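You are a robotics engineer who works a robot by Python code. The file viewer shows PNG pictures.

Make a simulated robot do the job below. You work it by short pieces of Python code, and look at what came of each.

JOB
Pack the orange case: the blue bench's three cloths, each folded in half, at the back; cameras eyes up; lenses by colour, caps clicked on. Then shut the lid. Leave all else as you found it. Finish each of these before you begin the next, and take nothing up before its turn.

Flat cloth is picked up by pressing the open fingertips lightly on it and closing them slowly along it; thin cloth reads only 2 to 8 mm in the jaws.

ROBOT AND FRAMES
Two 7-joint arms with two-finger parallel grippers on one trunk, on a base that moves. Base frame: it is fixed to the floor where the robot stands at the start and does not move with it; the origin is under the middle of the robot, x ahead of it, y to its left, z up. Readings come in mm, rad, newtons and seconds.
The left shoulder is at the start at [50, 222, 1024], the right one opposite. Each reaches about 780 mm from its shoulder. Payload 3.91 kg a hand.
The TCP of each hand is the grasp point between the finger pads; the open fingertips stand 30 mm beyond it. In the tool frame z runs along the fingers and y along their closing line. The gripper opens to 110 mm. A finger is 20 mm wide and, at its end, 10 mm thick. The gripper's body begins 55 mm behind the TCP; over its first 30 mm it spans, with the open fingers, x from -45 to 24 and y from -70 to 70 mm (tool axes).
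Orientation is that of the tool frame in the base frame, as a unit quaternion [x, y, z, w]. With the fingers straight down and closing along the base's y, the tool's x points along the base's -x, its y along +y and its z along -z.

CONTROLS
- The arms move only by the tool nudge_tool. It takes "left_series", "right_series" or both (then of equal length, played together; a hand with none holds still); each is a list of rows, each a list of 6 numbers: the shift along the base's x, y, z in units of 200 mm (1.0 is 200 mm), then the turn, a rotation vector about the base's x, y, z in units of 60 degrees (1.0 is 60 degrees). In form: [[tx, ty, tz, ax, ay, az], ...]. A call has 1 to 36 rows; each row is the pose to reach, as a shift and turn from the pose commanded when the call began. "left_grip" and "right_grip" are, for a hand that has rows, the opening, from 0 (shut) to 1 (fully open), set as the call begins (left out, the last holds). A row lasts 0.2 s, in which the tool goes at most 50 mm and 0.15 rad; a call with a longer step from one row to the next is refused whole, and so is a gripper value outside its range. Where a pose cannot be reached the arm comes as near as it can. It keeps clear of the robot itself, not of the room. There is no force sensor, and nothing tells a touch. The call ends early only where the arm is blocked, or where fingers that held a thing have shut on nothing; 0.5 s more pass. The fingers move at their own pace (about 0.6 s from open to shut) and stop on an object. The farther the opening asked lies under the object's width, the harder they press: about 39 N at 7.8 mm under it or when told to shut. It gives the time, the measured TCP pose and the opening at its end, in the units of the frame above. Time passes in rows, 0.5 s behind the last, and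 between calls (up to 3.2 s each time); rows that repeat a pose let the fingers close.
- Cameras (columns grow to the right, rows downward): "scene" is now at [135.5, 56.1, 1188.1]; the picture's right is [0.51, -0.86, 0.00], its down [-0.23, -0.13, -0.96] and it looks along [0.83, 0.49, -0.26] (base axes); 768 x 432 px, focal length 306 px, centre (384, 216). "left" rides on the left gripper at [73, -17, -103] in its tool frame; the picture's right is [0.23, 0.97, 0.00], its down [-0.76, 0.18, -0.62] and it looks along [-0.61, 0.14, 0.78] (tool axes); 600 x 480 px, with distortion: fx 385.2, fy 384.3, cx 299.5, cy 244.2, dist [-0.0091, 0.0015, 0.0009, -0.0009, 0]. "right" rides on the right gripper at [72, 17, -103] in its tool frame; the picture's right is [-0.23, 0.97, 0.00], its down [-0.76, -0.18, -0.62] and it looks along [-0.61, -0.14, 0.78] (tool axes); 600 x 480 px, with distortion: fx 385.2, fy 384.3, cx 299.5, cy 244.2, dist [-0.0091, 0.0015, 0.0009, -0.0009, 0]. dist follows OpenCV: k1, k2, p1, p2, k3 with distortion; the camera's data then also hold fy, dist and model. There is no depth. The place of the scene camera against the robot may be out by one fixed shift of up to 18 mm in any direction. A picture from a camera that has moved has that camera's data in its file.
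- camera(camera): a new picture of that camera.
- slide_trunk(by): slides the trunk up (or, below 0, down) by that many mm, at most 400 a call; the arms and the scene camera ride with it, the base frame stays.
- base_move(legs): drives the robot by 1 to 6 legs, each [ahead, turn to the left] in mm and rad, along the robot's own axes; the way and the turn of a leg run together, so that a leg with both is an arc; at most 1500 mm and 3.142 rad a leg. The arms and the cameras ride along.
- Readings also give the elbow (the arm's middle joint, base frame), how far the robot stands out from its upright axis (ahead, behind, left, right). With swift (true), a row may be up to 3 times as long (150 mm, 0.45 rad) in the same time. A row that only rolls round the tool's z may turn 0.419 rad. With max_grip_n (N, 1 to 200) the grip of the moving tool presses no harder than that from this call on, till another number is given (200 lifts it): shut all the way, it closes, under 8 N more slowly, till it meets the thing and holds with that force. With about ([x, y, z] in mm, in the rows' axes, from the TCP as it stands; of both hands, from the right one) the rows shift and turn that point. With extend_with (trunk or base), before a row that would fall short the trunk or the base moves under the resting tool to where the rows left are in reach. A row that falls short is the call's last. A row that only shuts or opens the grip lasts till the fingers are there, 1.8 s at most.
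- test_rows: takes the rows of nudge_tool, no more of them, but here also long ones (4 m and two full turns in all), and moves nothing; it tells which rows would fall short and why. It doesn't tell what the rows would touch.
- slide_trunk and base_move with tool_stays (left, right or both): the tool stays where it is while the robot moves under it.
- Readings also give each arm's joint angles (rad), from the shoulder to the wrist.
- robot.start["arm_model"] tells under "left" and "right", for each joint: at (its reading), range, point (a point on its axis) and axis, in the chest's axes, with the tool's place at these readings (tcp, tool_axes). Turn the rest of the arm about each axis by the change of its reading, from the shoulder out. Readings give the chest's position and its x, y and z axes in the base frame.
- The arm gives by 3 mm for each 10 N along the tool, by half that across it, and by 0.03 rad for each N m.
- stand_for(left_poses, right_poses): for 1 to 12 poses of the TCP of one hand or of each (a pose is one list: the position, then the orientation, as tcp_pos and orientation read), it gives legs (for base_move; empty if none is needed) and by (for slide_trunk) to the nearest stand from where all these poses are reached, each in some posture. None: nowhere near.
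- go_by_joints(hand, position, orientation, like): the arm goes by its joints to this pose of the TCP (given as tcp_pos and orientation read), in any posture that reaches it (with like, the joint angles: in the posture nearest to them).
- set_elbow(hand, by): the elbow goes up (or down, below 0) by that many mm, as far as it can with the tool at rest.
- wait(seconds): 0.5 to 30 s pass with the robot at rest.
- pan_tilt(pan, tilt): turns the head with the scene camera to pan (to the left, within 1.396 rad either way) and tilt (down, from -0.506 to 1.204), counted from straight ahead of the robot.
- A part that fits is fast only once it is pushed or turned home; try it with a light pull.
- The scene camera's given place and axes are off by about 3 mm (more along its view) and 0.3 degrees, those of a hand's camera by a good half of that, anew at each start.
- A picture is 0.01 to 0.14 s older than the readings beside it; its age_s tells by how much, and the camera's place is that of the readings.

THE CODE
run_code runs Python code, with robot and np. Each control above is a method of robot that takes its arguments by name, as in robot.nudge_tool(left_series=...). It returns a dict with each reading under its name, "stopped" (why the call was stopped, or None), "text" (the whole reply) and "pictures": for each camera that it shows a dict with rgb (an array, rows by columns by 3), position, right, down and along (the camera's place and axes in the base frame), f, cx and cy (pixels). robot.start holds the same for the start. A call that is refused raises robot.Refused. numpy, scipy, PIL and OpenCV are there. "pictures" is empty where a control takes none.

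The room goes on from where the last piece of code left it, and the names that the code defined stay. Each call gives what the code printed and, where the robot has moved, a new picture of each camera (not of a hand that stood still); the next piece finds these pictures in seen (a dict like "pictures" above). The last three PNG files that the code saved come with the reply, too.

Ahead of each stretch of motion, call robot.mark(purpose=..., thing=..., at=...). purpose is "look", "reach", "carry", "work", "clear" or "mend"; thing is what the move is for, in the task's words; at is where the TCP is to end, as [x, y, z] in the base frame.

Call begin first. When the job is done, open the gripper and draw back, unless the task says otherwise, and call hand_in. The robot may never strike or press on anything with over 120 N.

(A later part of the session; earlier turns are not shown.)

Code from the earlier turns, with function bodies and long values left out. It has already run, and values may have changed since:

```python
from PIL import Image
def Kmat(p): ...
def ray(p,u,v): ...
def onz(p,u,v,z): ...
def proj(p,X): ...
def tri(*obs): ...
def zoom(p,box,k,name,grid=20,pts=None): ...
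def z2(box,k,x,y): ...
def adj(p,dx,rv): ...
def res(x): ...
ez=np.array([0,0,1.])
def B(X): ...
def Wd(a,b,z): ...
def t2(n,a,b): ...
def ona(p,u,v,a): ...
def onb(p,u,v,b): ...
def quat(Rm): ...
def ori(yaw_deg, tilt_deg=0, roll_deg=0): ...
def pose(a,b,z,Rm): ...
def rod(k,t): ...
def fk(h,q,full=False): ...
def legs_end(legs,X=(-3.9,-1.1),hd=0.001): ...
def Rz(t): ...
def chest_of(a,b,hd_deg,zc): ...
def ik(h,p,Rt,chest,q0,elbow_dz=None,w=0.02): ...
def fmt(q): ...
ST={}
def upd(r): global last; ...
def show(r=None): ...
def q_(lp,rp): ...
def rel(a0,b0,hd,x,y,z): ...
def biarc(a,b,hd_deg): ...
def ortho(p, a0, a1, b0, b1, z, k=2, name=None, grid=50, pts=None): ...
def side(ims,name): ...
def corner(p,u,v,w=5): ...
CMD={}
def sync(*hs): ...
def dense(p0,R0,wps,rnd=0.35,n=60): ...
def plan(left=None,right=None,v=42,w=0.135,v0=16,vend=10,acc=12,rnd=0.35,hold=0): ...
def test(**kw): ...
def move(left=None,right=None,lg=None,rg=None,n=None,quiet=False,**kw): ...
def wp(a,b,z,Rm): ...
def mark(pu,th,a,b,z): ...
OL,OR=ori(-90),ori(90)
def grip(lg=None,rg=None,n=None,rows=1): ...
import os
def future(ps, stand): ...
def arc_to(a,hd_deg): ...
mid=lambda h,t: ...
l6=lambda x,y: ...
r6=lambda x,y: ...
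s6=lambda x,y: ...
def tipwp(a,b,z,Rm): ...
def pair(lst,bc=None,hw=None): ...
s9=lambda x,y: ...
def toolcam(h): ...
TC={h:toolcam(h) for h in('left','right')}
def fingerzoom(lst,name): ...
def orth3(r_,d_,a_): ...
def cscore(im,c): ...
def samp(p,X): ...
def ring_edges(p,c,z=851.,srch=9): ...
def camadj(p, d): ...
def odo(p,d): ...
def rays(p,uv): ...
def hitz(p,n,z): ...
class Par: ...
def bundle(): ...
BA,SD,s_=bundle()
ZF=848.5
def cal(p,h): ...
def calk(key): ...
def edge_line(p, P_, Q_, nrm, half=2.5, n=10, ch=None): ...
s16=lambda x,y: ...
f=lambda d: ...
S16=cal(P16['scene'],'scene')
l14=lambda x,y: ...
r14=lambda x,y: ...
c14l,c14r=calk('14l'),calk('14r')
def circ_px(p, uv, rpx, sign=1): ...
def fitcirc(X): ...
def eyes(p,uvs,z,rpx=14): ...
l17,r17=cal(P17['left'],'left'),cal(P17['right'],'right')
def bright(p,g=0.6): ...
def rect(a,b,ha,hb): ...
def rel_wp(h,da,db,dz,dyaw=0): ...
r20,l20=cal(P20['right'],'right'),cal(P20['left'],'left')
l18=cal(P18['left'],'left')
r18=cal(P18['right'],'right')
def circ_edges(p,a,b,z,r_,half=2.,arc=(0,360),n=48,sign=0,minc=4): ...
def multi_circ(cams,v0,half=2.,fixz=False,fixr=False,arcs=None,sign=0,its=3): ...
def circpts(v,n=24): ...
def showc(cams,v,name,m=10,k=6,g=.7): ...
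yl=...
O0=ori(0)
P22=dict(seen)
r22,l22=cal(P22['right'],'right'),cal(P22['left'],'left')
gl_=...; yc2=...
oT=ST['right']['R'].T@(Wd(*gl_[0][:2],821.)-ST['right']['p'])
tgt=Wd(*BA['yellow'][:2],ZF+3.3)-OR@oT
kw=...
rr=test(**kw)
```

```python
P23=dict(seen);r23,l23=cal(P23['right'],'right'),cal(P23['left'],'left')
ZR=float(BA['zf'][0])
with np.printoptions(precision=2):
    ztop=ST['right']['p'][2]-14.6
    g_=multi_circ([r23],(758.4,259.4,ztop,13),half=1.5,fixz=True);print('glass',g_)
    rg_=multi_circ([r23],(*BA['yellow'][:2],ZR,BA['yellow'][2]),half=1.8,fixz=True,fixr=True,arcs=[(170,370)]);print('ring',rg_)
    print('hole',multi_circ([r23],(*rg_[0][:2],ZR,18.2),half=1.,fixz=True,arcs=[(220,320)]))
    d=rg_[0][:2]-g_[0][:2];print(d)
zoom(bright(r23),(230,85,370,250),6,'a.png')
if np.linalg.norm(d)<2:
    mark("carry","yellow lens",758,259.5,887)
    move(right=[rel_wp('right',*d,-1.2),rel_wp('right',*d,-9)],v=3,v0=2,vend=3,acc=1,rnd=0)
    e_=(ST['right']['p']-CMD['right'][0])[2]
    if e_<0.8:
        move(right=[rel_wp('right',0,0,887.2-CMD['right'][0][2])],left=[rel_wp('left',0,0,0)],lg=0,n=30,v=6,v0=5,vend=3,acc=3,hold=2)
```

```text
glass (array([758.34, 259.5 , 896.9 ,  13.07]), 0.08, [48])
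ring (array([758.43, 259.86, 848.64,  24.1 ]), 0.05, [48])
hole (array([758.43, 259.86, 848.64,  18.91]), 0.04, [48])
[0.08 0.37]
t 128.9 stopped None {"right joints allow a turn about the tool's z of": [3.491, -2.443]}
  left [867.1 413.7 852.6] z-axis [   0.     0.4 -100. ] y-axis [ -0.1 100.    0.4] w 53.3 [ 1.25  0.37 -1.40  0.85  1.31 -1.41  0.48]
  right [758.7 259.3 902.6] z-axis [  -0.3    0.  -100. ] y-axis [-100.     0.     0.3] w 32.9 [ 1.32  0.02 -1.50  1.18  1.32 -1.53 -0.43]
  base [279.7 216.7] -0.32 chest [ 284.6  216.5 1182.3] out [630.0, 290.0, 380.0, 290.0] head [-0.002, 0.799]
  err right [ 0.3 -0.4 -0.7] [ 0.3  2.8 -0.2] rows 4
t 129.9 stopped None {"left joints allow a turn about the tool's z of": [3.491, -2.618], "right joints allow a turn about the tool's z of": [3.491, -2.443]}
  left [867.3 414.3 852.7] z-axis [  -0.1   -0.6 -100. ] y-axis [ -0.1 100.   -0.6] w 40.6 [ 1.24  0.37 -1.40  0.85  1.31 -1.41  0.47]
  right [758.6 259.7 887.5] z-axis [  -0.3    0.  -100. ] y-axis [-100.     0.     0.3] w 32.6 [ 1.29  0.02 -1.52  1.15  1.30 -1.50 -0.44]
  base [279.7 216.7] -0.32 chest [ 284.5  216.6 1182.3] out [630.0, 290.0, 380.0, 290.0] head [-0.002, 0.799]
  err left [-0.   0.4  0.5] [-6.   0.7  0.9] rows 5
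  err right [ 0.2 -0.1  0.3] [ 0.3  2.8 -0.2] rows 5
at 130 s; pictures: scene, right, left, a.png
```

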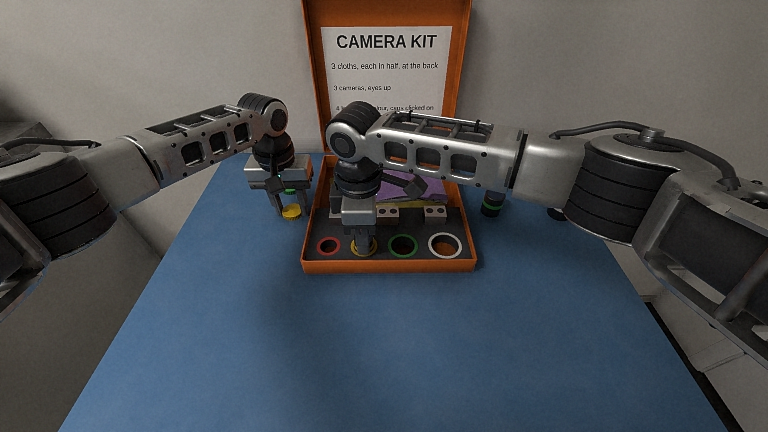

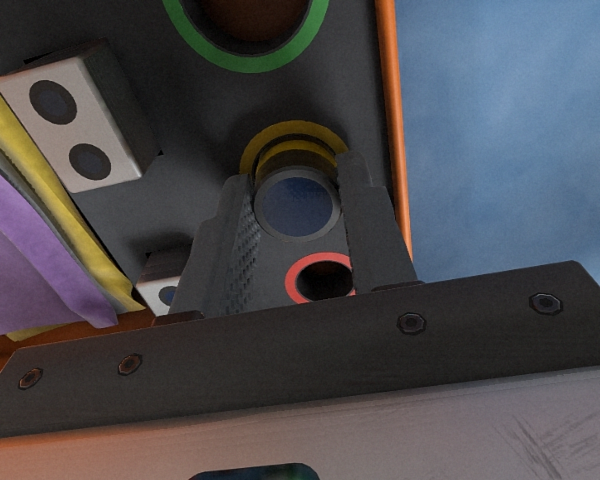

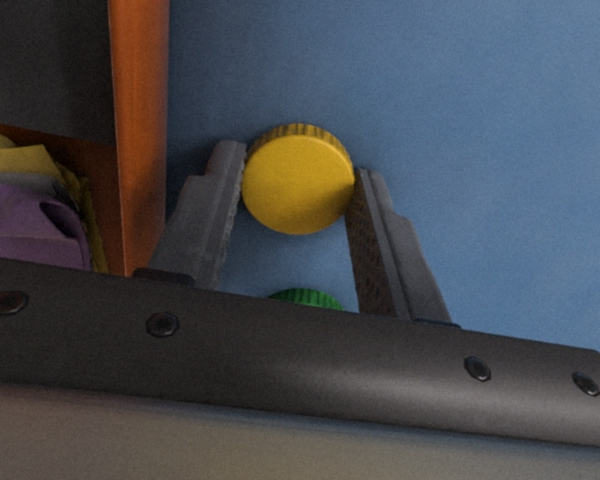

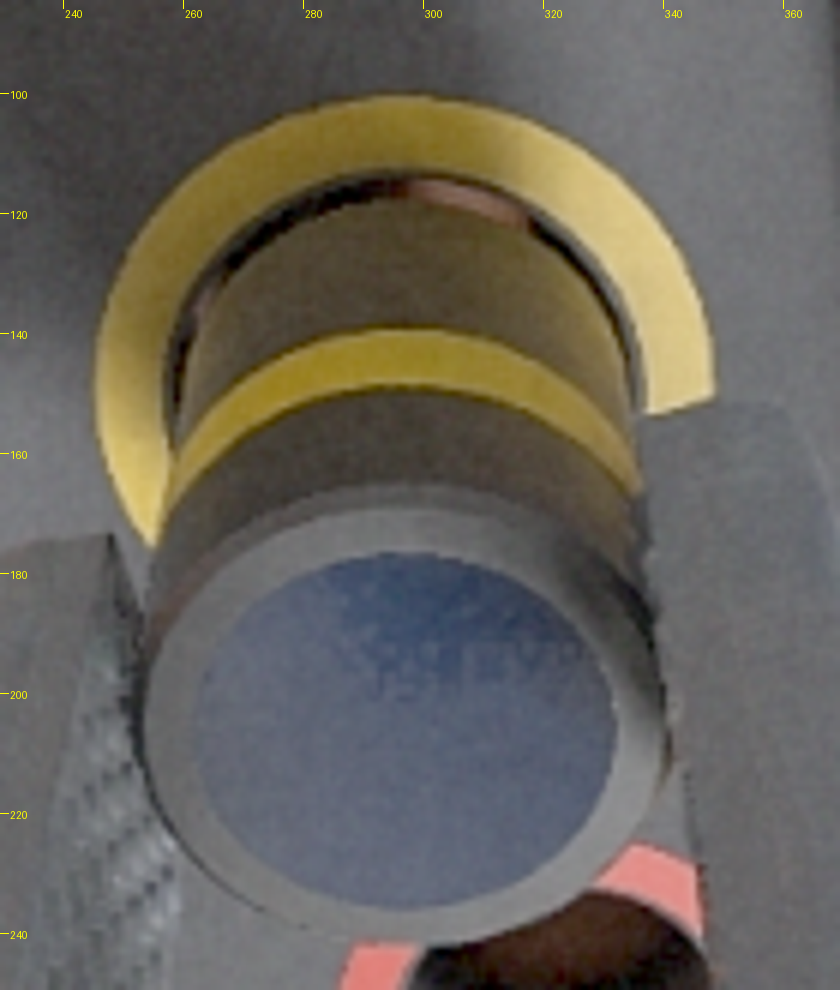

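```python
P24=dict(seen);l24=cal(P24['left'],'left')
with np.printoptions(precision=2):
    c_=multi_circ([l24],(867.3,414,830.8,20.6),half=2,fixz=True,arcs=[(-70,70)],fixr=True);print('cap',c_)
    capT=ST['left']['R'].T@(Wd(*c_[0][:2],821.)-ST['left']['p']);print('cap bottom in tool',capT)
    mark("clear","yellow lens",758,259.5,935)
    grip(rg=57,n=20)
    pr=cal(robot.camera(camera='right')['pictures']['right'],'right')
    g_=multi_circ([pr],(758.4,259.7,873,13),half=1.5,fixz=True);rg_=multi_circ([pr],(*BA['yellow'][:2],ZR,BA['yellow'][2]),half=1.8,fixz=True,fixr=True,arcs=[(190,350)]);print(g_,rg_)
    lens_off=g_[0][:2]-rg_[0][:2];print(lens_off)
hov=Wd(*BA['yellow'][:2],873+30)-O0@capT
kw=dict(right=[wp(758.5,259.6,935,OR),wp(862,15,950,OR),wp(873.5,-1,915,OR)],left=[wp(866,414,925,O0),(hov+Wd(0,8,12),O0),(hov,O0)],v=38,v0=10,vend=8,acc=8)
rr=test(**kw)
mark("carry","yellow cap",*B(hov))
if 'every row is in reach' in rr['text']: move(**kw)
```

```text
cap (array([867.75, 413.85, 830.8 ,  20.6 ]), 0.07, [48])
cap bottom in tool [-0.49 -0.24 31.7 ]
t 130.5 stopped None {"right joints allow a turn about the tool's z of": [3.491, -2.443]}
  left [867.25 414.19 852.6 ] z-axis [  -0.1   -0.6 -100. ] y-axis [ -0.1 100.   -0.6] w 40.6 [ 1.24  0.37 -1.40  0.85  1.31 -1.41  0.47]
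  right [758.66 259.57 886.4 ] z-axis [  -0.3    0.  -100. ] y-axis [-100.     0.     0.3] w 56.6 [ 1.29  0.02 -1.52  1.15  1.30 -1.50 -0.44]
  base [279.71 216.69] -0.32 chest [ 284.61  216.54 1182.2 ] out [630.0, 290.0, 380.0, 290.0] head [-0.002, 0.799]
  err right [ 0.29 -0.19 -0.8 ]
(array([758.11, 259.91, 873.  ,  13.05]), 0.05, [48]) (array([758.47, 259.78, 848.64,  24.1 ]), 0.04, [48])
[-0.36  0.13]
13 rows: every row is in reach
t 133.6 stopped None {"left joints allow a turn about the tool's z of": [4.014, -1.92], "right joints allow a turn about the tool's z of": [4.189, -1.745]}
  left [757.4 259.5 934.6] z-axis [  -0.3   -0.6 -100. ] y-axis [ -0.1 100.   -0.6] w 40.6 [ 1.32  0.32 -1.40  1.47  1.32 -1.62  1.13]
  right [873.4  -0.8 914.6] z-axis [  -0.3    0.  -100. ] y-axis [-100.     0.     0.3] w 56.6 [ 1.37  0.42 -1.44  0.89  1.40 -1.50 -1.11]
  base [279.7 216.7] -0.32 chest [ 284.5  216.7 1182.4] out [650.0, 290.0, 360.0, 390.0] head [-0.002, 0.799]
  err left [-0.1 -0.3 -0.1] [-5.7  2.7  0.9] rows 13
  err right [-0.1  0.2 -0.4] [ 0.3  2.8 -0.2] rows 13
at 134 s; pictures: scene, right, left
```

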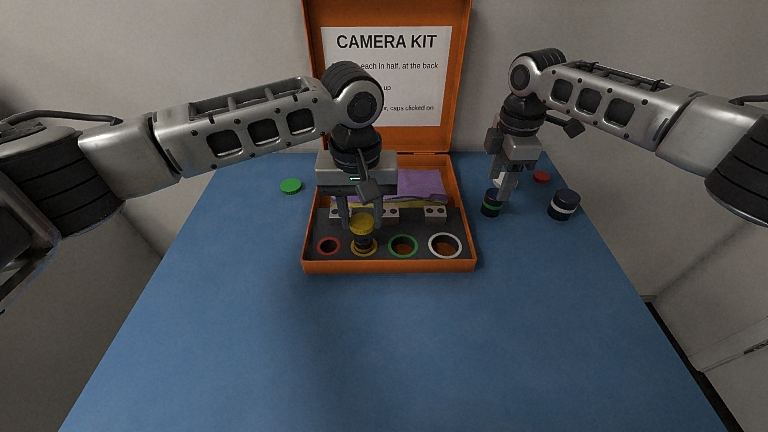

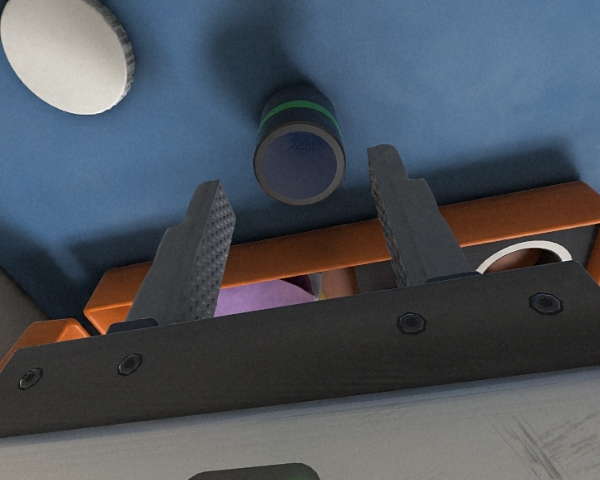

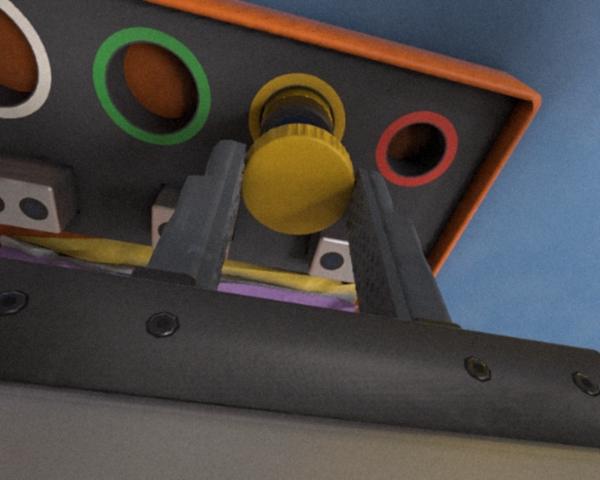

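```python
P25=dict(seen);l25,r25=cal(P25['left'],'left'),cal(P25['right'],'right')
with np.printoptions(precision=2):
    c_=multi_circ([l25],(758,259.4,ST['left']['p'][2]-21.8,20.6),half=2,fixz=True,arcs=[(-70,70)],fixr=True);print('cap',c_)
    rg_=multi_circ([l25],(*BA['yellow'][:2],ZR,BA['yellow'][2]),half=1.8,fixz=True,fixr=True,arcs=[(90,270)]);print('ring',rg_)
    for c in('red','green'): print(c,multi_circ([l25],(*BA[c][:2],ZR,BA[c][2]),half=1.8,fixz=True)[0][:2]-BA[c][:2])
    d=rg_[0][:2]+lens_off-c_[0][:2];print('d',d)
    gg=multi_circ([r25],(874,-.5,866.9,16),half=2.5,fixz=True);print('green glass',gg)
    print('green glass multi',multi_circ([r25,r17,r20],gg[0],half=1.5))
    wc=multi_circ([r25,S16],(967.5,-59,830.8,26.6),half=2.5,fixz=True,arcs=[(-80,120),(-120,60)]);print('white cap',wc)
if np.linalg.norm(d)<2:
    sync('right')
    mark("carry","yellow cap",758,259.5,896)
    z0=CMD['left'][0][2]
    move(left=[rel_wp('left',*d,909-z0),rel_wp('left',*d,901-z0)],right=[wp(*gg[0][:2],892,OR),wp(*gg[0][:2],881.5,OR)],v=14,v0=8,vend=2,acc=2,rnd=0)
    print('now',B(ST['left']['p']))
```

```text
cap (array([757.89, 259.33, 912.8 ,  20.6 ]), 0.06, [48])
ring (array([757.48, 258.64, 848.64,  24.1 ]), 0.04, [48])
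red [-0.63 -0.82]
green [-0.63 -1.  ]
d [-0.77 -0.56]
green glass (array([872.16,  -0.34, 866.9 ,  16.39]), 0.06, [48])
green glass multi (array([872.14,  -0.47, 867.17,  16.4 ]), 0.18, [48, 34, 26])
white cap (array([966.89, -59.86, 830.8 ,  26.31]), 0.25, [36, 48])
t 135.2 stopped None {"left joints allow a turn about the tool's z of": [4.014, -1.92], "right joints allow a turn about the tool's z of": [4.189, -1.745]}
  left [757.1 259.6 901.3] z-axis [  -0.1   -0.6 -100. ] y-axis [ -0.1 100.   -0.6] w 40.6 [ 1.27  0.32 -1.45  1.44  1.29 -1.55  1.11]
  right [872.9  -0.7 880.9] z-axis [  -0.3    0.  -100. ] y-axis [-100.     0.     0.3] w 56.6 [ 1.31  0.39 -1.44  0.84  1.37 -1.44 -1.14]
  base [279.7 216.7] -0.32 chest [ 284.6  216.5 1183.2] out [640.0, 290.0, 360.0, 380.0] head [-0.002, 0.799]
  err left [0.4 0.4 0.3] [-6.   0.7  0.9] rows 6
  err right [ 0.7 -0.3 -0.6] [ 0.3  2.8 -0.2] rows 6
now [757.1 259.6 901.3]
at 135 s; pictures: scene, right, left
```

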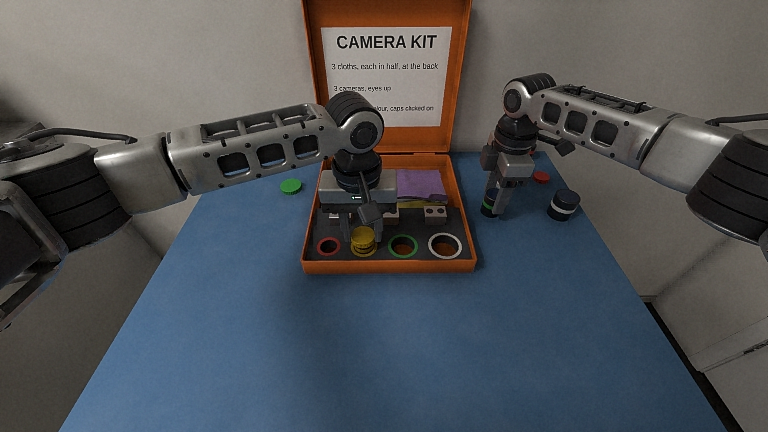

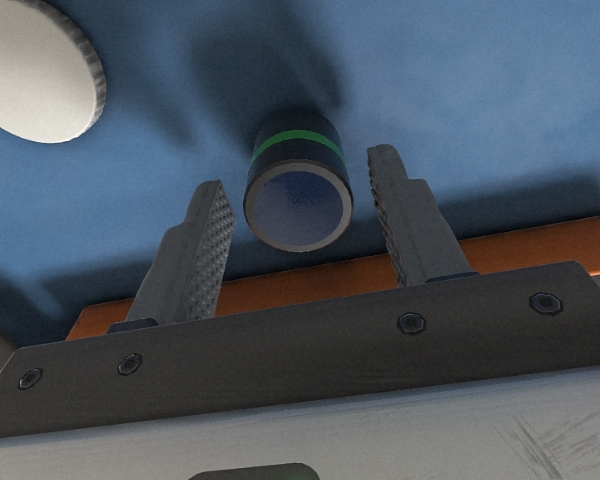

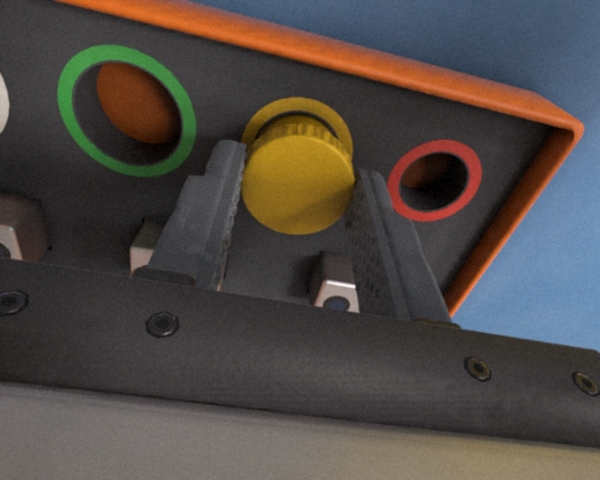

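```python
mark("work","yellow cap",757,259.5,891)
move(left=[rel_wp('left',0,0,891.5-CMD['left'][0][2])],right=[rel_wp('right',0,0,0)],rg=0,n=30,v=2.5,v0=2.5,vend=2,hold=1)
```

```text
t 136.3 stopped None {"left joints allow a turn about the tool's z of": [4.014, -1.92], "right joints allow a turn about the tool's z of": [4.189, -1.745]}
  left [757.3 259.1 897.2] z-axis [  -0.1   -0.6 -100. ] y-axis [ -0.1 100.   -0.6] w 40.6 [ 1.26  0.31 -1.45  1.43  1.28 -1.55  1.11]
  right [871.9  -0.4 881.7] z-axis [   0.    0. -100.] y-axis [-100.    0.    0.] w 38.8 [ 1.31  0.40 -1.44  0.84  1.37 -1.44 -1.13]
  base [279.7 216.7] -0.32 chest [ 283.9  216.6 1183.3] out [640.0, 290.0, 360.0, 380.0] head [-0.002, 0.799]
  err left [ 0.5 -0.1  5.7] [-6.   0.7  0.9] rows 5
  err right [-0.3 -0.1  0.2] [-0.  -0.  -0.2] rows 5
at 136 s; pictures: scene, right, left
```

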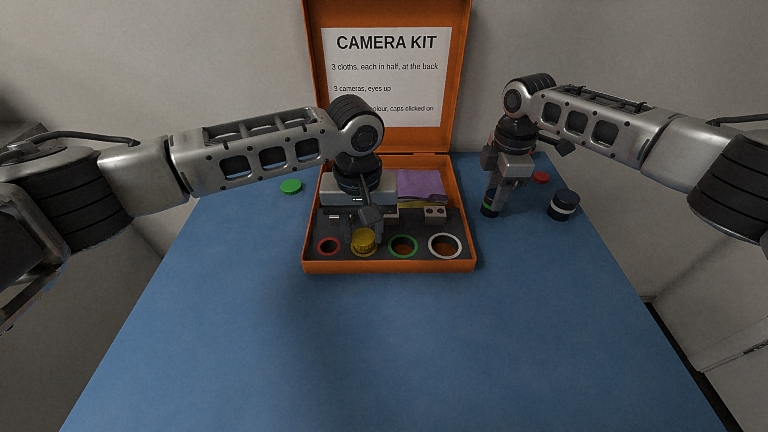

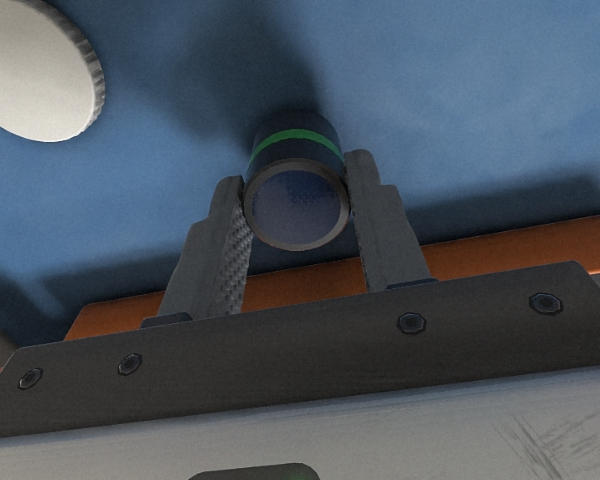

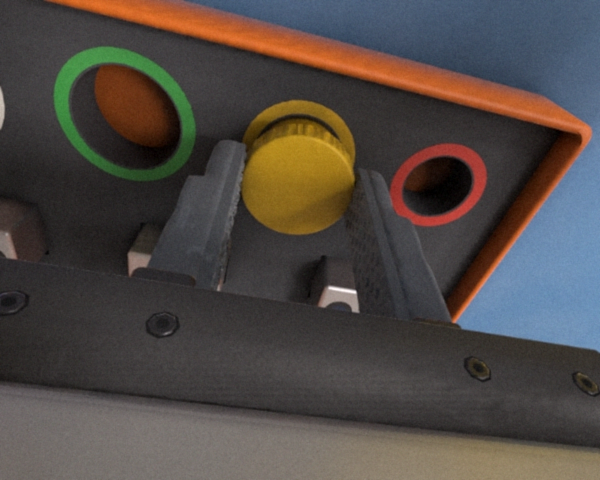

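```python
P26=dict(seen)
mark("work","yellow cap",757,259.5,906)
move(left=[rel_wp('left',0,0,906-CMD['left'][0][2])],v=6,v0=5,vend=3,acc=2)
a_=robot.camera(camera='scene')['pictures']['scene'];b_=robot.camera(camera='left')['pictures']['left']
def pairzoom(lst,name):
    ims=[]
    for p,box,k in lst: zoom(bright(p,.75),box,k,'t.png',grid=10);ims.append(Image.open('t.png').copy())
    os.remove('t.png');side(ims,name)
pairzoom([(P26['scene'],(340,215,385,265),9),(a_,(340,215,385,265),9),(P26['left'],(240,85,360,170),4),(b_,(240,85,360,170),4)],'a.png')
```

```text
t 137.2 stopped None {"left joints allow a turn about the tool's z of": [4.014, -1.92]}
  left [756.8 259.6 905.7] z-axis [  -0.1   -0.6 -100. ] y-axis [ -0.1 100.   -0.6] w 40.6 [ 1.27  0.32 -1.44  1.45  1.29 -1.57  1.12]
  right [872.6  -0.5 881.8] z-axis [  -0.3    0.  -100. ] y-axis [-100.     0.     0.3] w 38.6 [ 1.31  0.40 -1.44  0.84  1.37 -1.44 -1.13]
  base [279.7 216.7] -0.32 chest [ 284.7  216.5 1183.1] out [640.0, 290.0, 360.0, 380.0] head [-0.002, 0.799]
  err left [ 0.1  0.4 -0.3] [-6.   0.7  0.9] rows 3
at 137 s; pictures: scene, left, a.png
```

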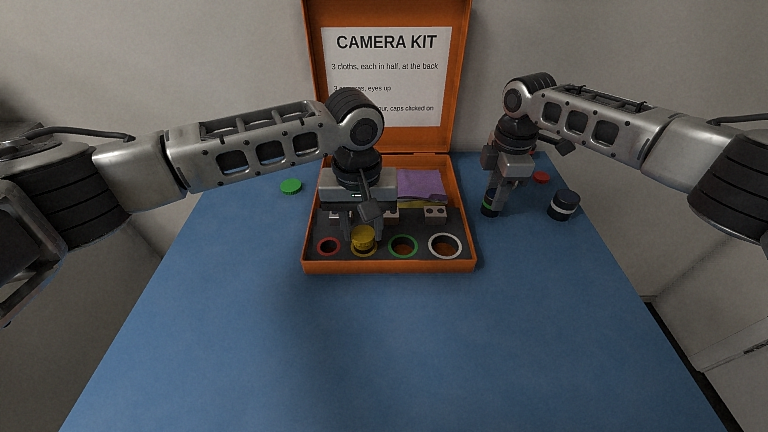

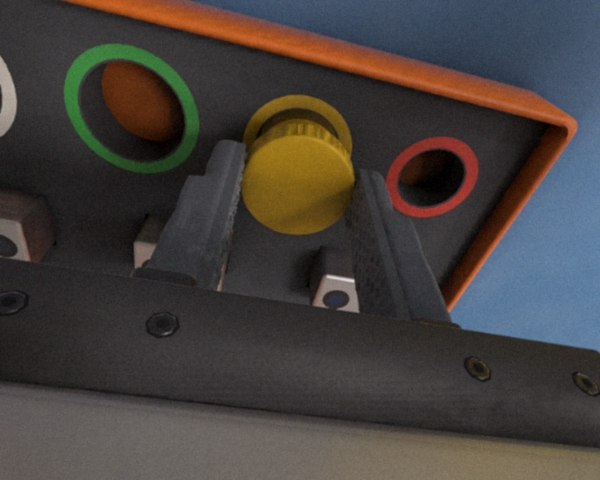

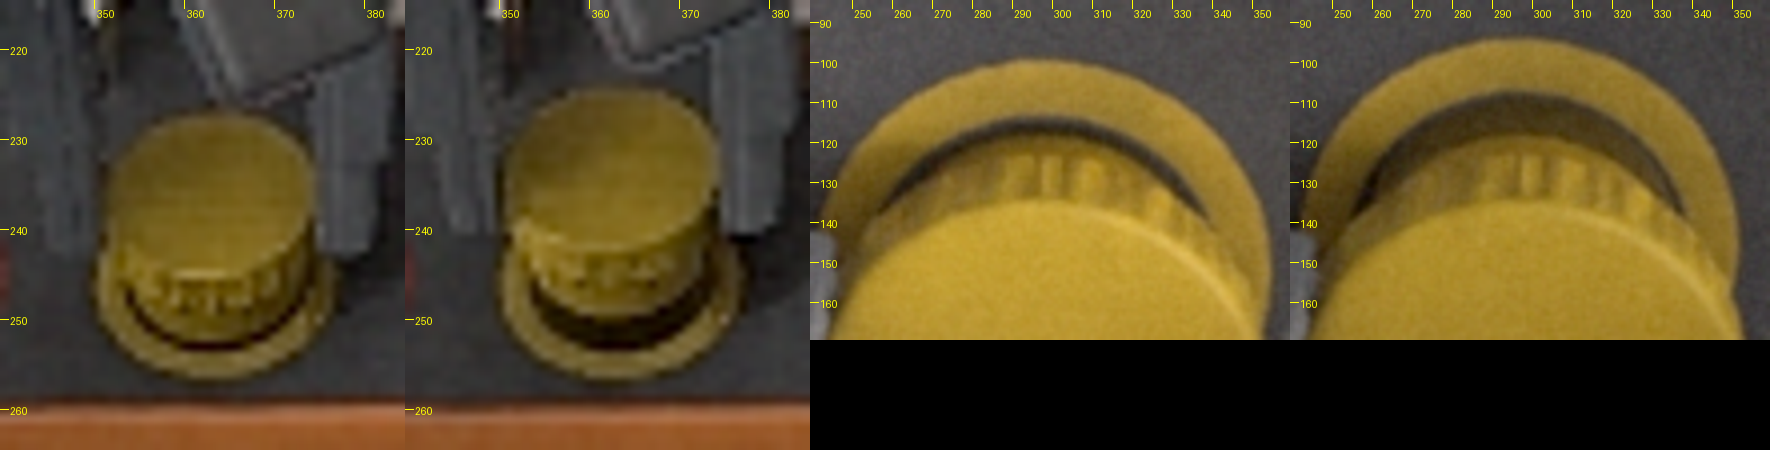

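```python
r26=cal(P26['right'],'right')
with np.printoptions(precision=2):
    g_=multi_circ([r26],(872.2,-.4,866.9,16.4),half=1.5,fixz=True);print('glass',g_)
    oT=ST['right']['R'].T@(Wd(*g_[0][:2],821.)-np.array(P26['right']['position'])-(-ST['right']['R']@TC['right']['position']));print(oT)
    oT=ST['right']['R'].T@(Wd(*g_[0][:2],821.)-ST['right']['p']);print(oT)
mark("clear","yellow cap",757,259.5,897)
move(left=[rel_wp('left',0,0,896.5-CMD['left'][0][2])],v=5,v0=5,vend=3,acc=2)
grip(lg=58,n=30)
tgt=Wd(*BA['green'][:2],ZF+3.3)-OR@oT
O19=ori(0,19)
kw=dict(left=[wp(757,260,940,O0),tipwp(925,425,905,O19),tipwp(951+4,435.5,852,O19)],right=[wp(872,0,945,OR),(tgt+Wd(4,-10,42),OR),(tgt,OR)],v=36,v0=10,vend=5,acc=7)
rr=test(**kw)
mark("carry","green lens",*B(tgt))
if 'every row is in reach' in rr['text']: move(**kw)
```

```text
glass (array([871.99,   0.36, 866.9 ,  16.5 ]), 0.06, [47])
[-1.41 -0.57 60.38]
[-0.86  0.42 60.8 ]
t 138.1 stopped None {"left joints allow a turn about the tool's z of": [4.014, -1.92]}
  left [756.9 259.  897.4] z-axis [  -0.3   -0.6 -100. ] y-axis [ -0.1 100.   -0.6] w 40.6 [ 1.26  0.31 -1.45  1.44  1.28 -1.55  1.11]
  right [872.6  -0.5 881.8] z-axis [   0.    0. -100.] y-axis [-100.    0.    0.] w 38.6 [ 1.31  0.40 -1.44  0.84  1.37 -1.44 -1.13]
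  base [279.7 216.7] -0.32 chest [ 284.6  216.5 1183.2] out [640.0, 290.0, 360.0, 380.0] head [-0.002, 0.799]
  err left [ 0.1 -0.2  0.9] [-5.7  2.7  0.9] rows 3
t 138.7 stopped None {"left joints allow a turn about the tool's z of": [4.014, -1.92]}
  left [757.  258.9 896.2] z-axis [  -0.3   -0.6 -100. ] y-axis [ -0.1 100.   -0.6] w 57.5 [ 1.26  0.31 -1.45  1.43  1.28 -1.55  1.11]
  right [872.5  -0.5 881.8] z-axis [   0.    0. -100.] y-axis [-100.    0.    0.] w 38.6 [ 1.31  0.40 -1.44  0.84  1.37 -1.44 -1.13]
  base [279.7 216.7] -0.32 chest [ 284.6  216.5 1183.2] out [640.0, 290.0, 360.0, 380.0] head [-0.002, 0.799]
  err left [ 0.2 -0.3 -0.3]
13 rows: every row is in reach
t 141.8 stopped None {"left joints allow a turn about the tool's z of": [3.316, -2.618], "right joints allow a turn about the tool's z of": [3.665, -2.443]}
  left [944.5 436.2 880.6] z-axis [ 32.3  -0.3 -94.6] y-axis [  0.  100.   -0.3] w 57.5 [ 1.28  0.36 -1.36  0.73  1.18 -1.13  0.41]
  right [759.3 188.5 912.4] z-axis [  -0.3    0.  -100. ] y-axis [-100.     0.     0.3] w 38.6 [ 1.33  0.26 -1.49  1.39  1.34 -1.55 -0.45]
  base [279.7 216.7] -0.32 chest [ 284.6  216.6 1182.6] out [680.0, 290.0, 370.0, 340.0] head [-0.002, 0.799]
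  err left [-0.7  0.7  0.2] [-2.5  2.3 -0.4] rows 13
  err right [ 0.6 -0.4 -0.2] [ 0.3  2.8 -0.2] rows 13
at 142 s; pictures: scene, right, left
```

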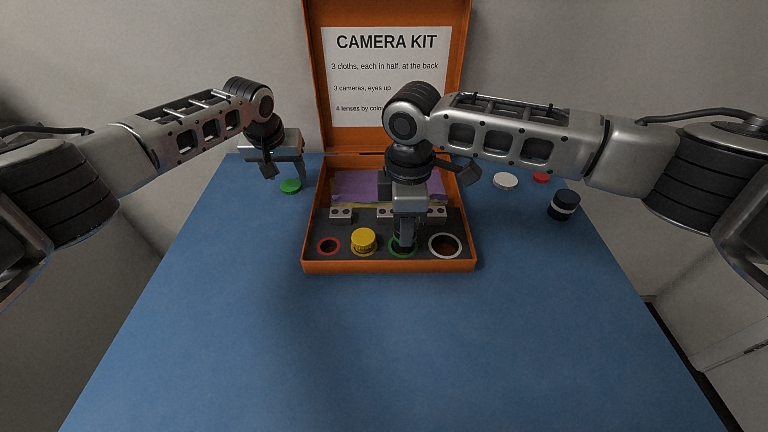

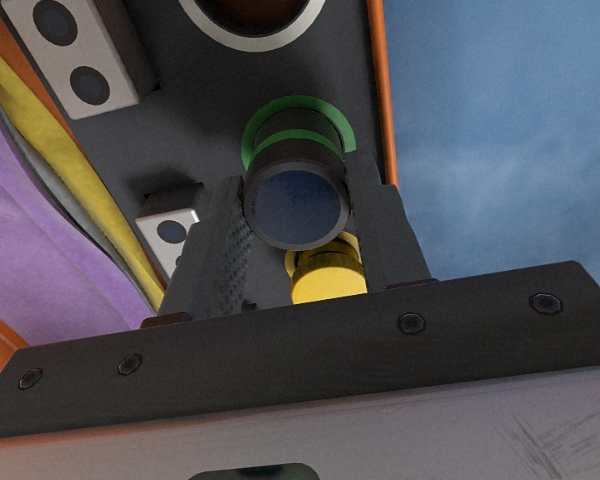

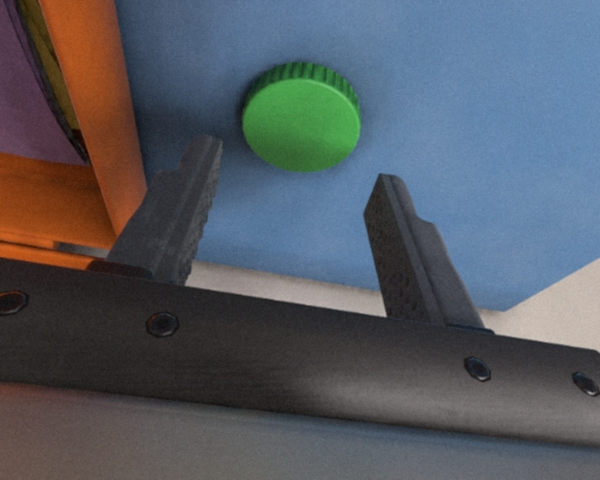

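```python
P27=dict(seen);l27,r27=cal(P27['left'],'left'),cal(P27['right'],'right')
with np.printoptions(precision=2):
    gm=multi_circ([r25,r17,r18,r20],(872,-2,870.7,16),half=1.5);print('green multi',gm)
    g_=multi_circ([r27],(758.4,188,ST['right']['p'][2]-11,16),half=1.8,fixr=True);print('glass',g_)
    rg_=multi_circ([r27],(*BA['green'][:2],ZR,BA['green'][2]),half=1.8,fixz=True,fixr=True,arcs=[(180,360)]);print('ring',rg_)
    zb=ST['right']['p'][2]-60.8
    print('bottom',multi_circ([r27],(*g_[0][:2],zb,20),half=1.,fixz=True,fixr=True,arcs=[(220,320)]))
    gc=multi_circ([l27],(951,435.5,830.8,23.6),half=2.5,arcs=[(-80,80)],fixz=True,fixr=True);print('green cap',gc)
    print(multi_circ([l27,S16,l17],gc[0],half=2.,arcs=[(-90,90),(-80,100),(250,290)]))
zoom(bright(r27),(230,85,370,260),5,'a.png',pts=proj(r27,[Wd(g_[0][0]+20*np.cos(t),g_[0][1]+20*np.sin(t),zb) for t in np.radians(np.arange(180,361,15))]))
showc([l27],gc[0],'b.png',k=9)
```

```text
green multi (array([871.7 ,  -2.3 , 870.92,  15.95]), 0.13, [48, 38, 22, 27])
glass (array([758.82, 187.31, 900.9 ,  16.  ]), 0.07, [48])
ring (array([758.67, 189.84, 848.64,  27.06]), 0.04, [48])
bottom (array([758.3 , 186.79, 851.6 ,  20.  ]), 0.12, [48])
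green cap (array([949.87, 434.46, 830.8 ,  23.6 ]), 0.09, [48])
(array([949.77, 434.61, 831.94,  22.74]), 0.15, [48, 33, 48])
at 142 s; pictures: a.png, b.png
```

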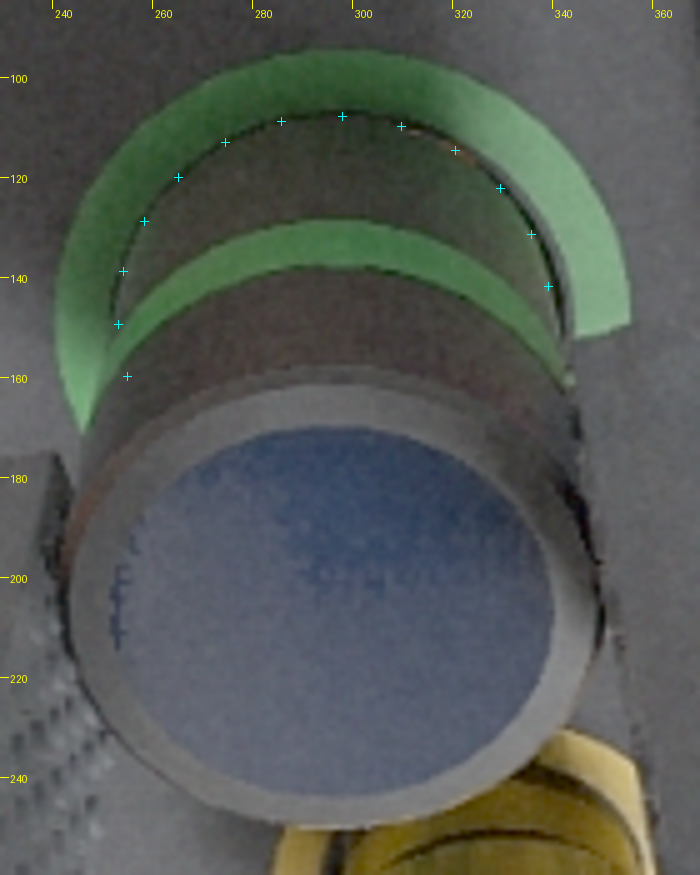

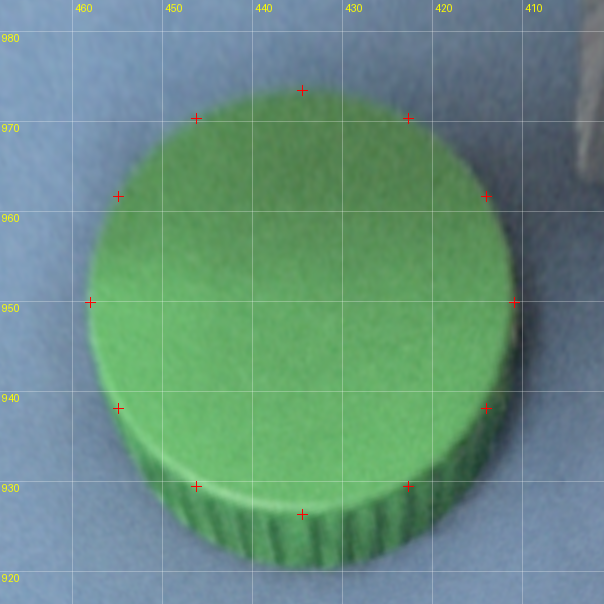

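```python
d=np.array([0.1,2.7]);sync('left')
mark("carry","green lens",759,191.5,887)
move(right=[rel_wp('right',*d,-.8),rel_wp('right',*d,-9)],left=[tipwp(953.9,434.5,845,O19),tipwp(953.9,434.5,832,O19)],v=6,v0=4,vend=4,acc=1,rnd=0)
e_=(ST['right']['p']-CMD['right'][0])[2]
if e_<1.0:
    move(right=[rel_wp('right',0,0,887.3-CMD['right'][0][2])],left=[tipwp(953.9,434.5,825.5,O19)],v=6,v0=5,vend=3,acc=3)
    if (ST['left']['p']-CMD['left'][0])[2]<1.2:
        mark("reach","green cap",*B(CMD['left'][0]))
        grip(lg=0,rg=58,n=30)
```

```text
t 143.2 stopped None {"left joints allow a turn about the tool's z of": [3.316, -2.618], "right joints allow a turn about the tool's z of": [3.665, -2.443]}
  left [945.2 434.2 860.2] z-axis [ 32.4  -0.2 -94.6] y-axis [ -0.2 100.   -0.3] w 57.5 [ 1.25  0.32 -1.36  0.67  1.17 -1.09  0.39]
  right [759.6 191.3 903.3] z-axis [  -0.3    0.  -100. ] y-axis [-100.    -0.3    0.3] w 38.6 [ 1.32  0.24 -1.50  1.37  1.33 -1.53 -0.45]
  base [279.7 216.7] -0.32 chest [ 284.7  216.5 1182.6] out [680.0, 290.0, 360.0, 340.0] head [-0.002, 0.799]
  err left [ 1.  -0.3 -0.2] [-2.9  2.   1.8] rows 5
  err right [ 0.9 -0.3 -0.3] [0.3 2.8 2.6] rows 5
t 144.0 stopped None {"left joints allow a turn about the tool's z of": [3.316, -2.618], "right joints allow a turn about the tool's z of": [3.84, -2.443]}
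  left [945.2 434.2 853.6] z-axis [ 32.3  -0.3 -94.6] y-axis [  0.  100.   -0.3] w 57.5 [ 1.24  0.31 -1.35  0.65  1.17 -1.07  0.38]
  right [759.5 191.3 887.7] z-axis [  -0.3    0.  -100. ] y-axis [-100.     0.     0.3] w 38.6 [ 1.29  0.24 -1.51  1.36  1.31 -1.50 -0.46]
  base [279.7 216.7] -0.32 chest [ 284.6  216.5 1182.6] out [680.0, 290.0, 360.0, 330.0] head [-0.002, 0.799]
  err left [ 1.  -0.3 -0.3] [-2.5  2.3 -0.4] rows 3
  err right [ 0.8 -0.3  0.4] [ 0.3  2.8 -0.2] rows 3
t 144.9 stopped None {"left joints allow a turn about the tool's z of": [3.316, -2.618], "right joints allow a turn about the tool's z of": [3.84, -2.443]}
  left [945.1 434.1 853.8] z-axis [ 32.4  -0.  -94.6] y-axis [ -0.2 100.   -0.1] w 46.6 [ 1.24  0.31 -1.36  0.65  1.17 -1.07  0.38]
  right [759.5 191.4 887.7] z-axis [  -0.3    0.  -100. ] y-axis [-100.     0.     0.3] w 57.7 [ 1.29  0.24 -1.51  1.36  1.31 -1.50 -0.46]
  base [279.7 216.7] -0.32 chest [ 284.6  216.5 1182.6] out [680.0, 290.0, 360.0, 330.0] head [-0.002, 0.799]
  err left [ 1.  -0.4 -0.1]
  err right [ 0.7 -0.1  0.4]
at 145 s; pictures: scene, right, left
```

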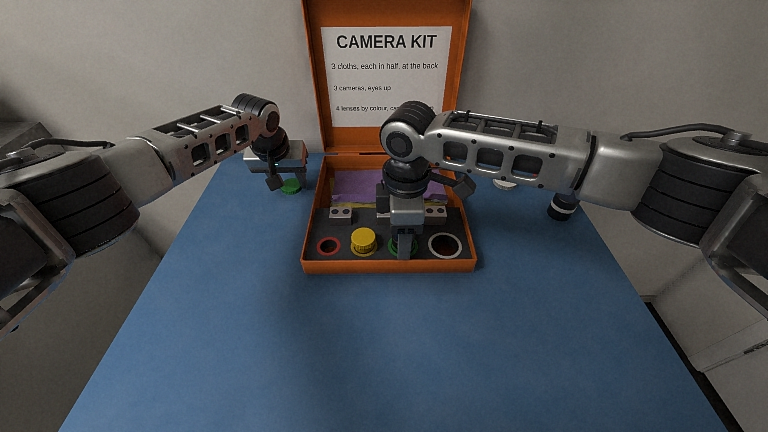

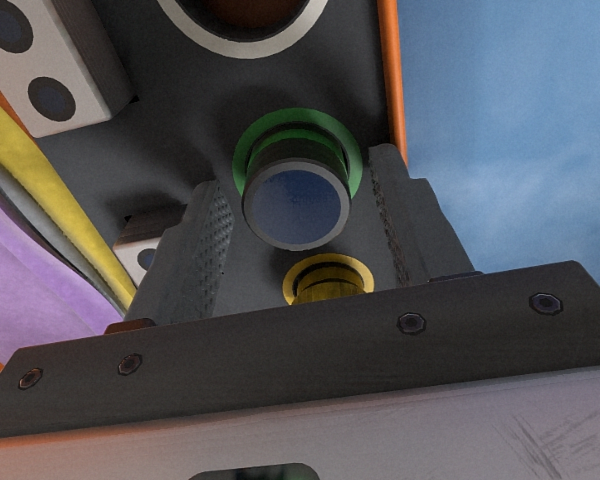

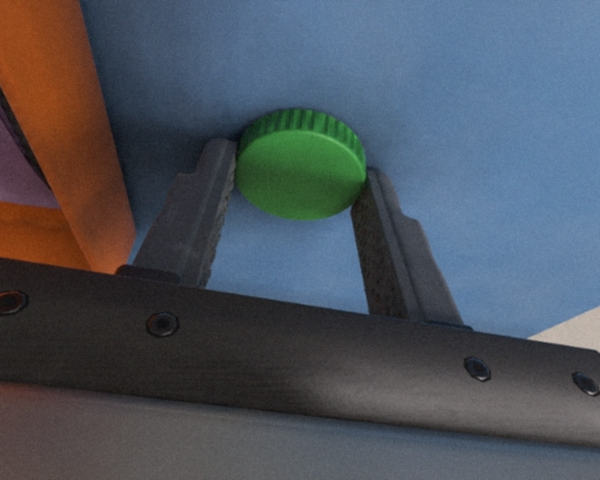

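```python
P28=dict(seen);l28,r28=cal(P28['left'],'left'),cal(P28['right'],'right')
with np.printoptions(precision=2):
    c_=multi_circ([l28],(949.9,434.4,830.8,23.6),half=2,fixz=True,arcs=[(-70,70)],fixr=True);print('cap',c_)
    print('cap bottom',multi_circ([l28],(*c_[0][:2],821.1,24),half=1.5,fixz=True,arcs=[(130,230)],fixr=True))
    capT=ST['left']['R'].T@(Wd(*c_[0][:2],821.)-ST['left']['p']);capU=ST['left']['R'].T@ez;print('cap bottom in tool',capT)
    g_=multi_circ([r28],(758.8,190,877,16),half=1.5,fixz=True);rg_=multi_circ([r28],(*BA['green'][:2],ZR,BA['green'][2]),half=1.8,fixz=True,fixr=True,arcs=[(180,360)]);print(g_,rg_)
    lens_off=g_[0][:2]-rg_[0][:2];print(lens_off)
Rg=ST['left']['R'].copy()
hov=Wd(*BA['green'][:2],877+22)-Rg@capT
sync('left')
kw=dict(right=[wp(759,191,945,OR),wp(850,-120,955,OR),wp(866,-145,925,OR)],left=[(CMD['left'][0]+Wd(-12,0,80),Rg),(hov+Wd(6,12,14),Rg),(hov,Rg)],v=38,v0=10,vend=7,acc=8)
rr=test(**kw)
mark("carry","green cap",*B(hov))
if 'every row is in reach' in rr['text']: move(rg=64,**kw)
```

```text
cap (array([950.99, 433.81, 830.8 ,  23.6 ]), 0.13, [48])
cap bottom (array([950.33, 432.84, 821.1 ,  24.  ]), 0.17, [48])
cap bottom in tool [ 5.08 -0.22 32.93]
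(array([758.78, 189.62, 877.  ,  15.92]), 0.04, [48]) (array([758.56, 189.75, 848.64,  27.05]), 0.05, [48])
[ 0.22 -0.12]
15 rows: every row is in reach
t 148.3 stopped None {"left joints allow a turn about the tool's z of": [4.538, -2.443], "right joints allow a turn about the tool's z of": [4.363, -1.571]}
  left [752.2 189.2 931.6] z-axis [ 32.4  -0.  -94.6] y-axis [ -0.2 100.   -0.1] w 46.6 [ 1.31  0.18 -1.50  1.59  0.99 -1.54  1.40]
  right [ 865.8 -145.7  924.4] z-axis [  -0.3    0.  -100. ] y-axis [-100.    -0.3    0.3] w 63.7 [ 1.38  0.64 -1.41  0.80  1.43 -1.50 -1.42]
  base [279.7 216.7] -0.32 chest [ 284.6  216.5 1182.2] out [640.0, 290.0, 310.0, 460.0] head [-0.002, 0.799]
  err left [-0.2 -0.7 -0.2] [0. 0. 0.] rows 15
  err right [-0.2 -0.7 -0.6] [0.3 2.8 2.6] rows 15
at 148 s; pictures: scene, right, left
```

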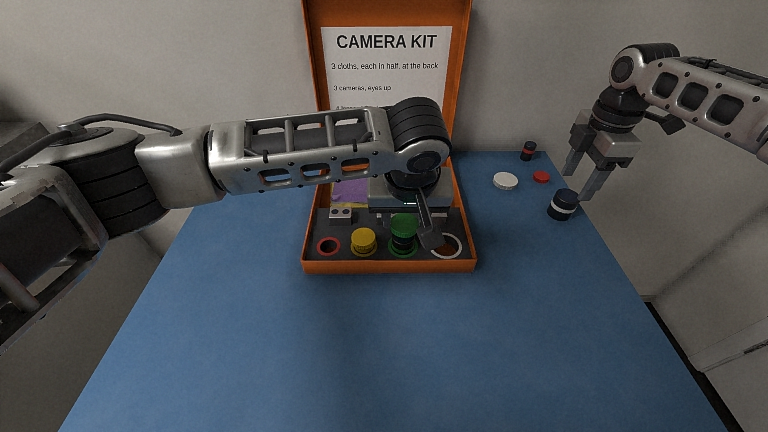

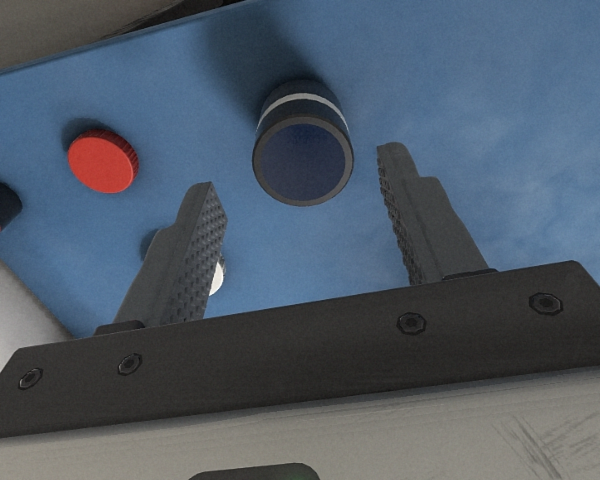

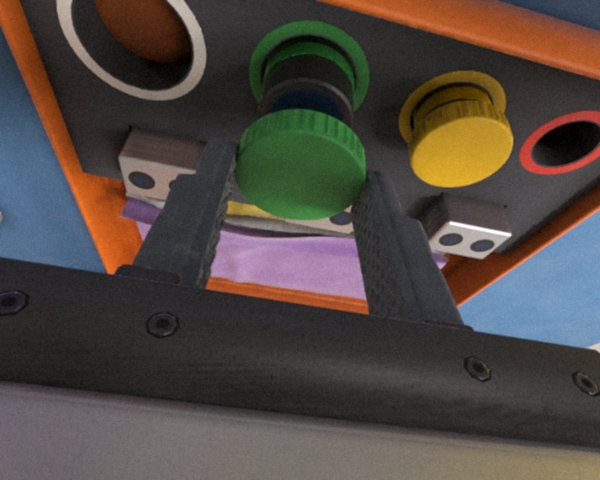

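```python
P29=dict(seen);l29,r29=cal(P29['left'],'left'),cal(P29['right'],'right')
cb=B(ST['left']['p']+ST['left']['R']@capT);print('cap bottom by grasp',cb)
with np.printoptions(precision=2):
    c_=multi_circ([l29],(cb[0],cb[1],cb[2]+9.8,23.6),half=2,fixz=True,arcs=[(-70,70)],fixr=True);print('cap',c_)
    print('cap free z',multi_circ([l29],c_[0],half=1.5,arcs=[(-85,85)],fixr=True))
    rg_=multi_circ([l29],(*BA['green'][:2],ZR,BA['green'][2]),half=1.8,fixz=True,fixr=True,arcs=[(90,270)]);print('ring',rg_)
    g_=multi_circ([l29],(*rg_[0][:2],877,16),half=1.5,fixz=True,fixr=True,arcs=[(130,230)]);print('glass',g_)
    wg=multi_circ([r29],(864,-146,872,19),half=3,fixr=True);print('white glass',wg)
    rc=multi_circ([r29,S16],(981,-148,830.8,17.6),half=2.5,fixz=True,arcs=[(-60,100),(-120,60)]);print('red cap',rc)
side([ortho(bright(l29),720,790,158,222,z,8,'img',grid=10,pts=circpts((*c_[0][:2],0,r_),24)) for z,r_ in((c_[0][2],23.6),(c_[0][2]-9.8,24))]+[ortho(bright(l28),915,985,402,466,830.8,8,'img',grid=10,pts=circpts((950.99,433.81,0,23.6),24))],'a.png')
showc([r29,S16],wg[0],'b.png',m=14,k=8)
```

```text
cap bottom by grasp [758.  189.  898.8]
cap (array([758.06, 189.2 , 908.6 ,  23.6 ]), 0.12, [48])
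cap free z (array([756.5 , 188.99, 909.73,  23.6 ]), 0.12, [48])
ring (array([757.28, 189.  , 848.64,  27.06]), 0.09, [48])
glass (array([757.23, 189.12, 877.  ,  16.  ]), 0.24, [48])
white glass (array([ 863.37, -143.84,  872.35,   19.  ]), 0.04, [48])
red cap (array([ 980.18, -147.82,  830.8 ,   17.09]), 0.21, [48, 48])
at 148 s; pictures: a.png, b.png
```

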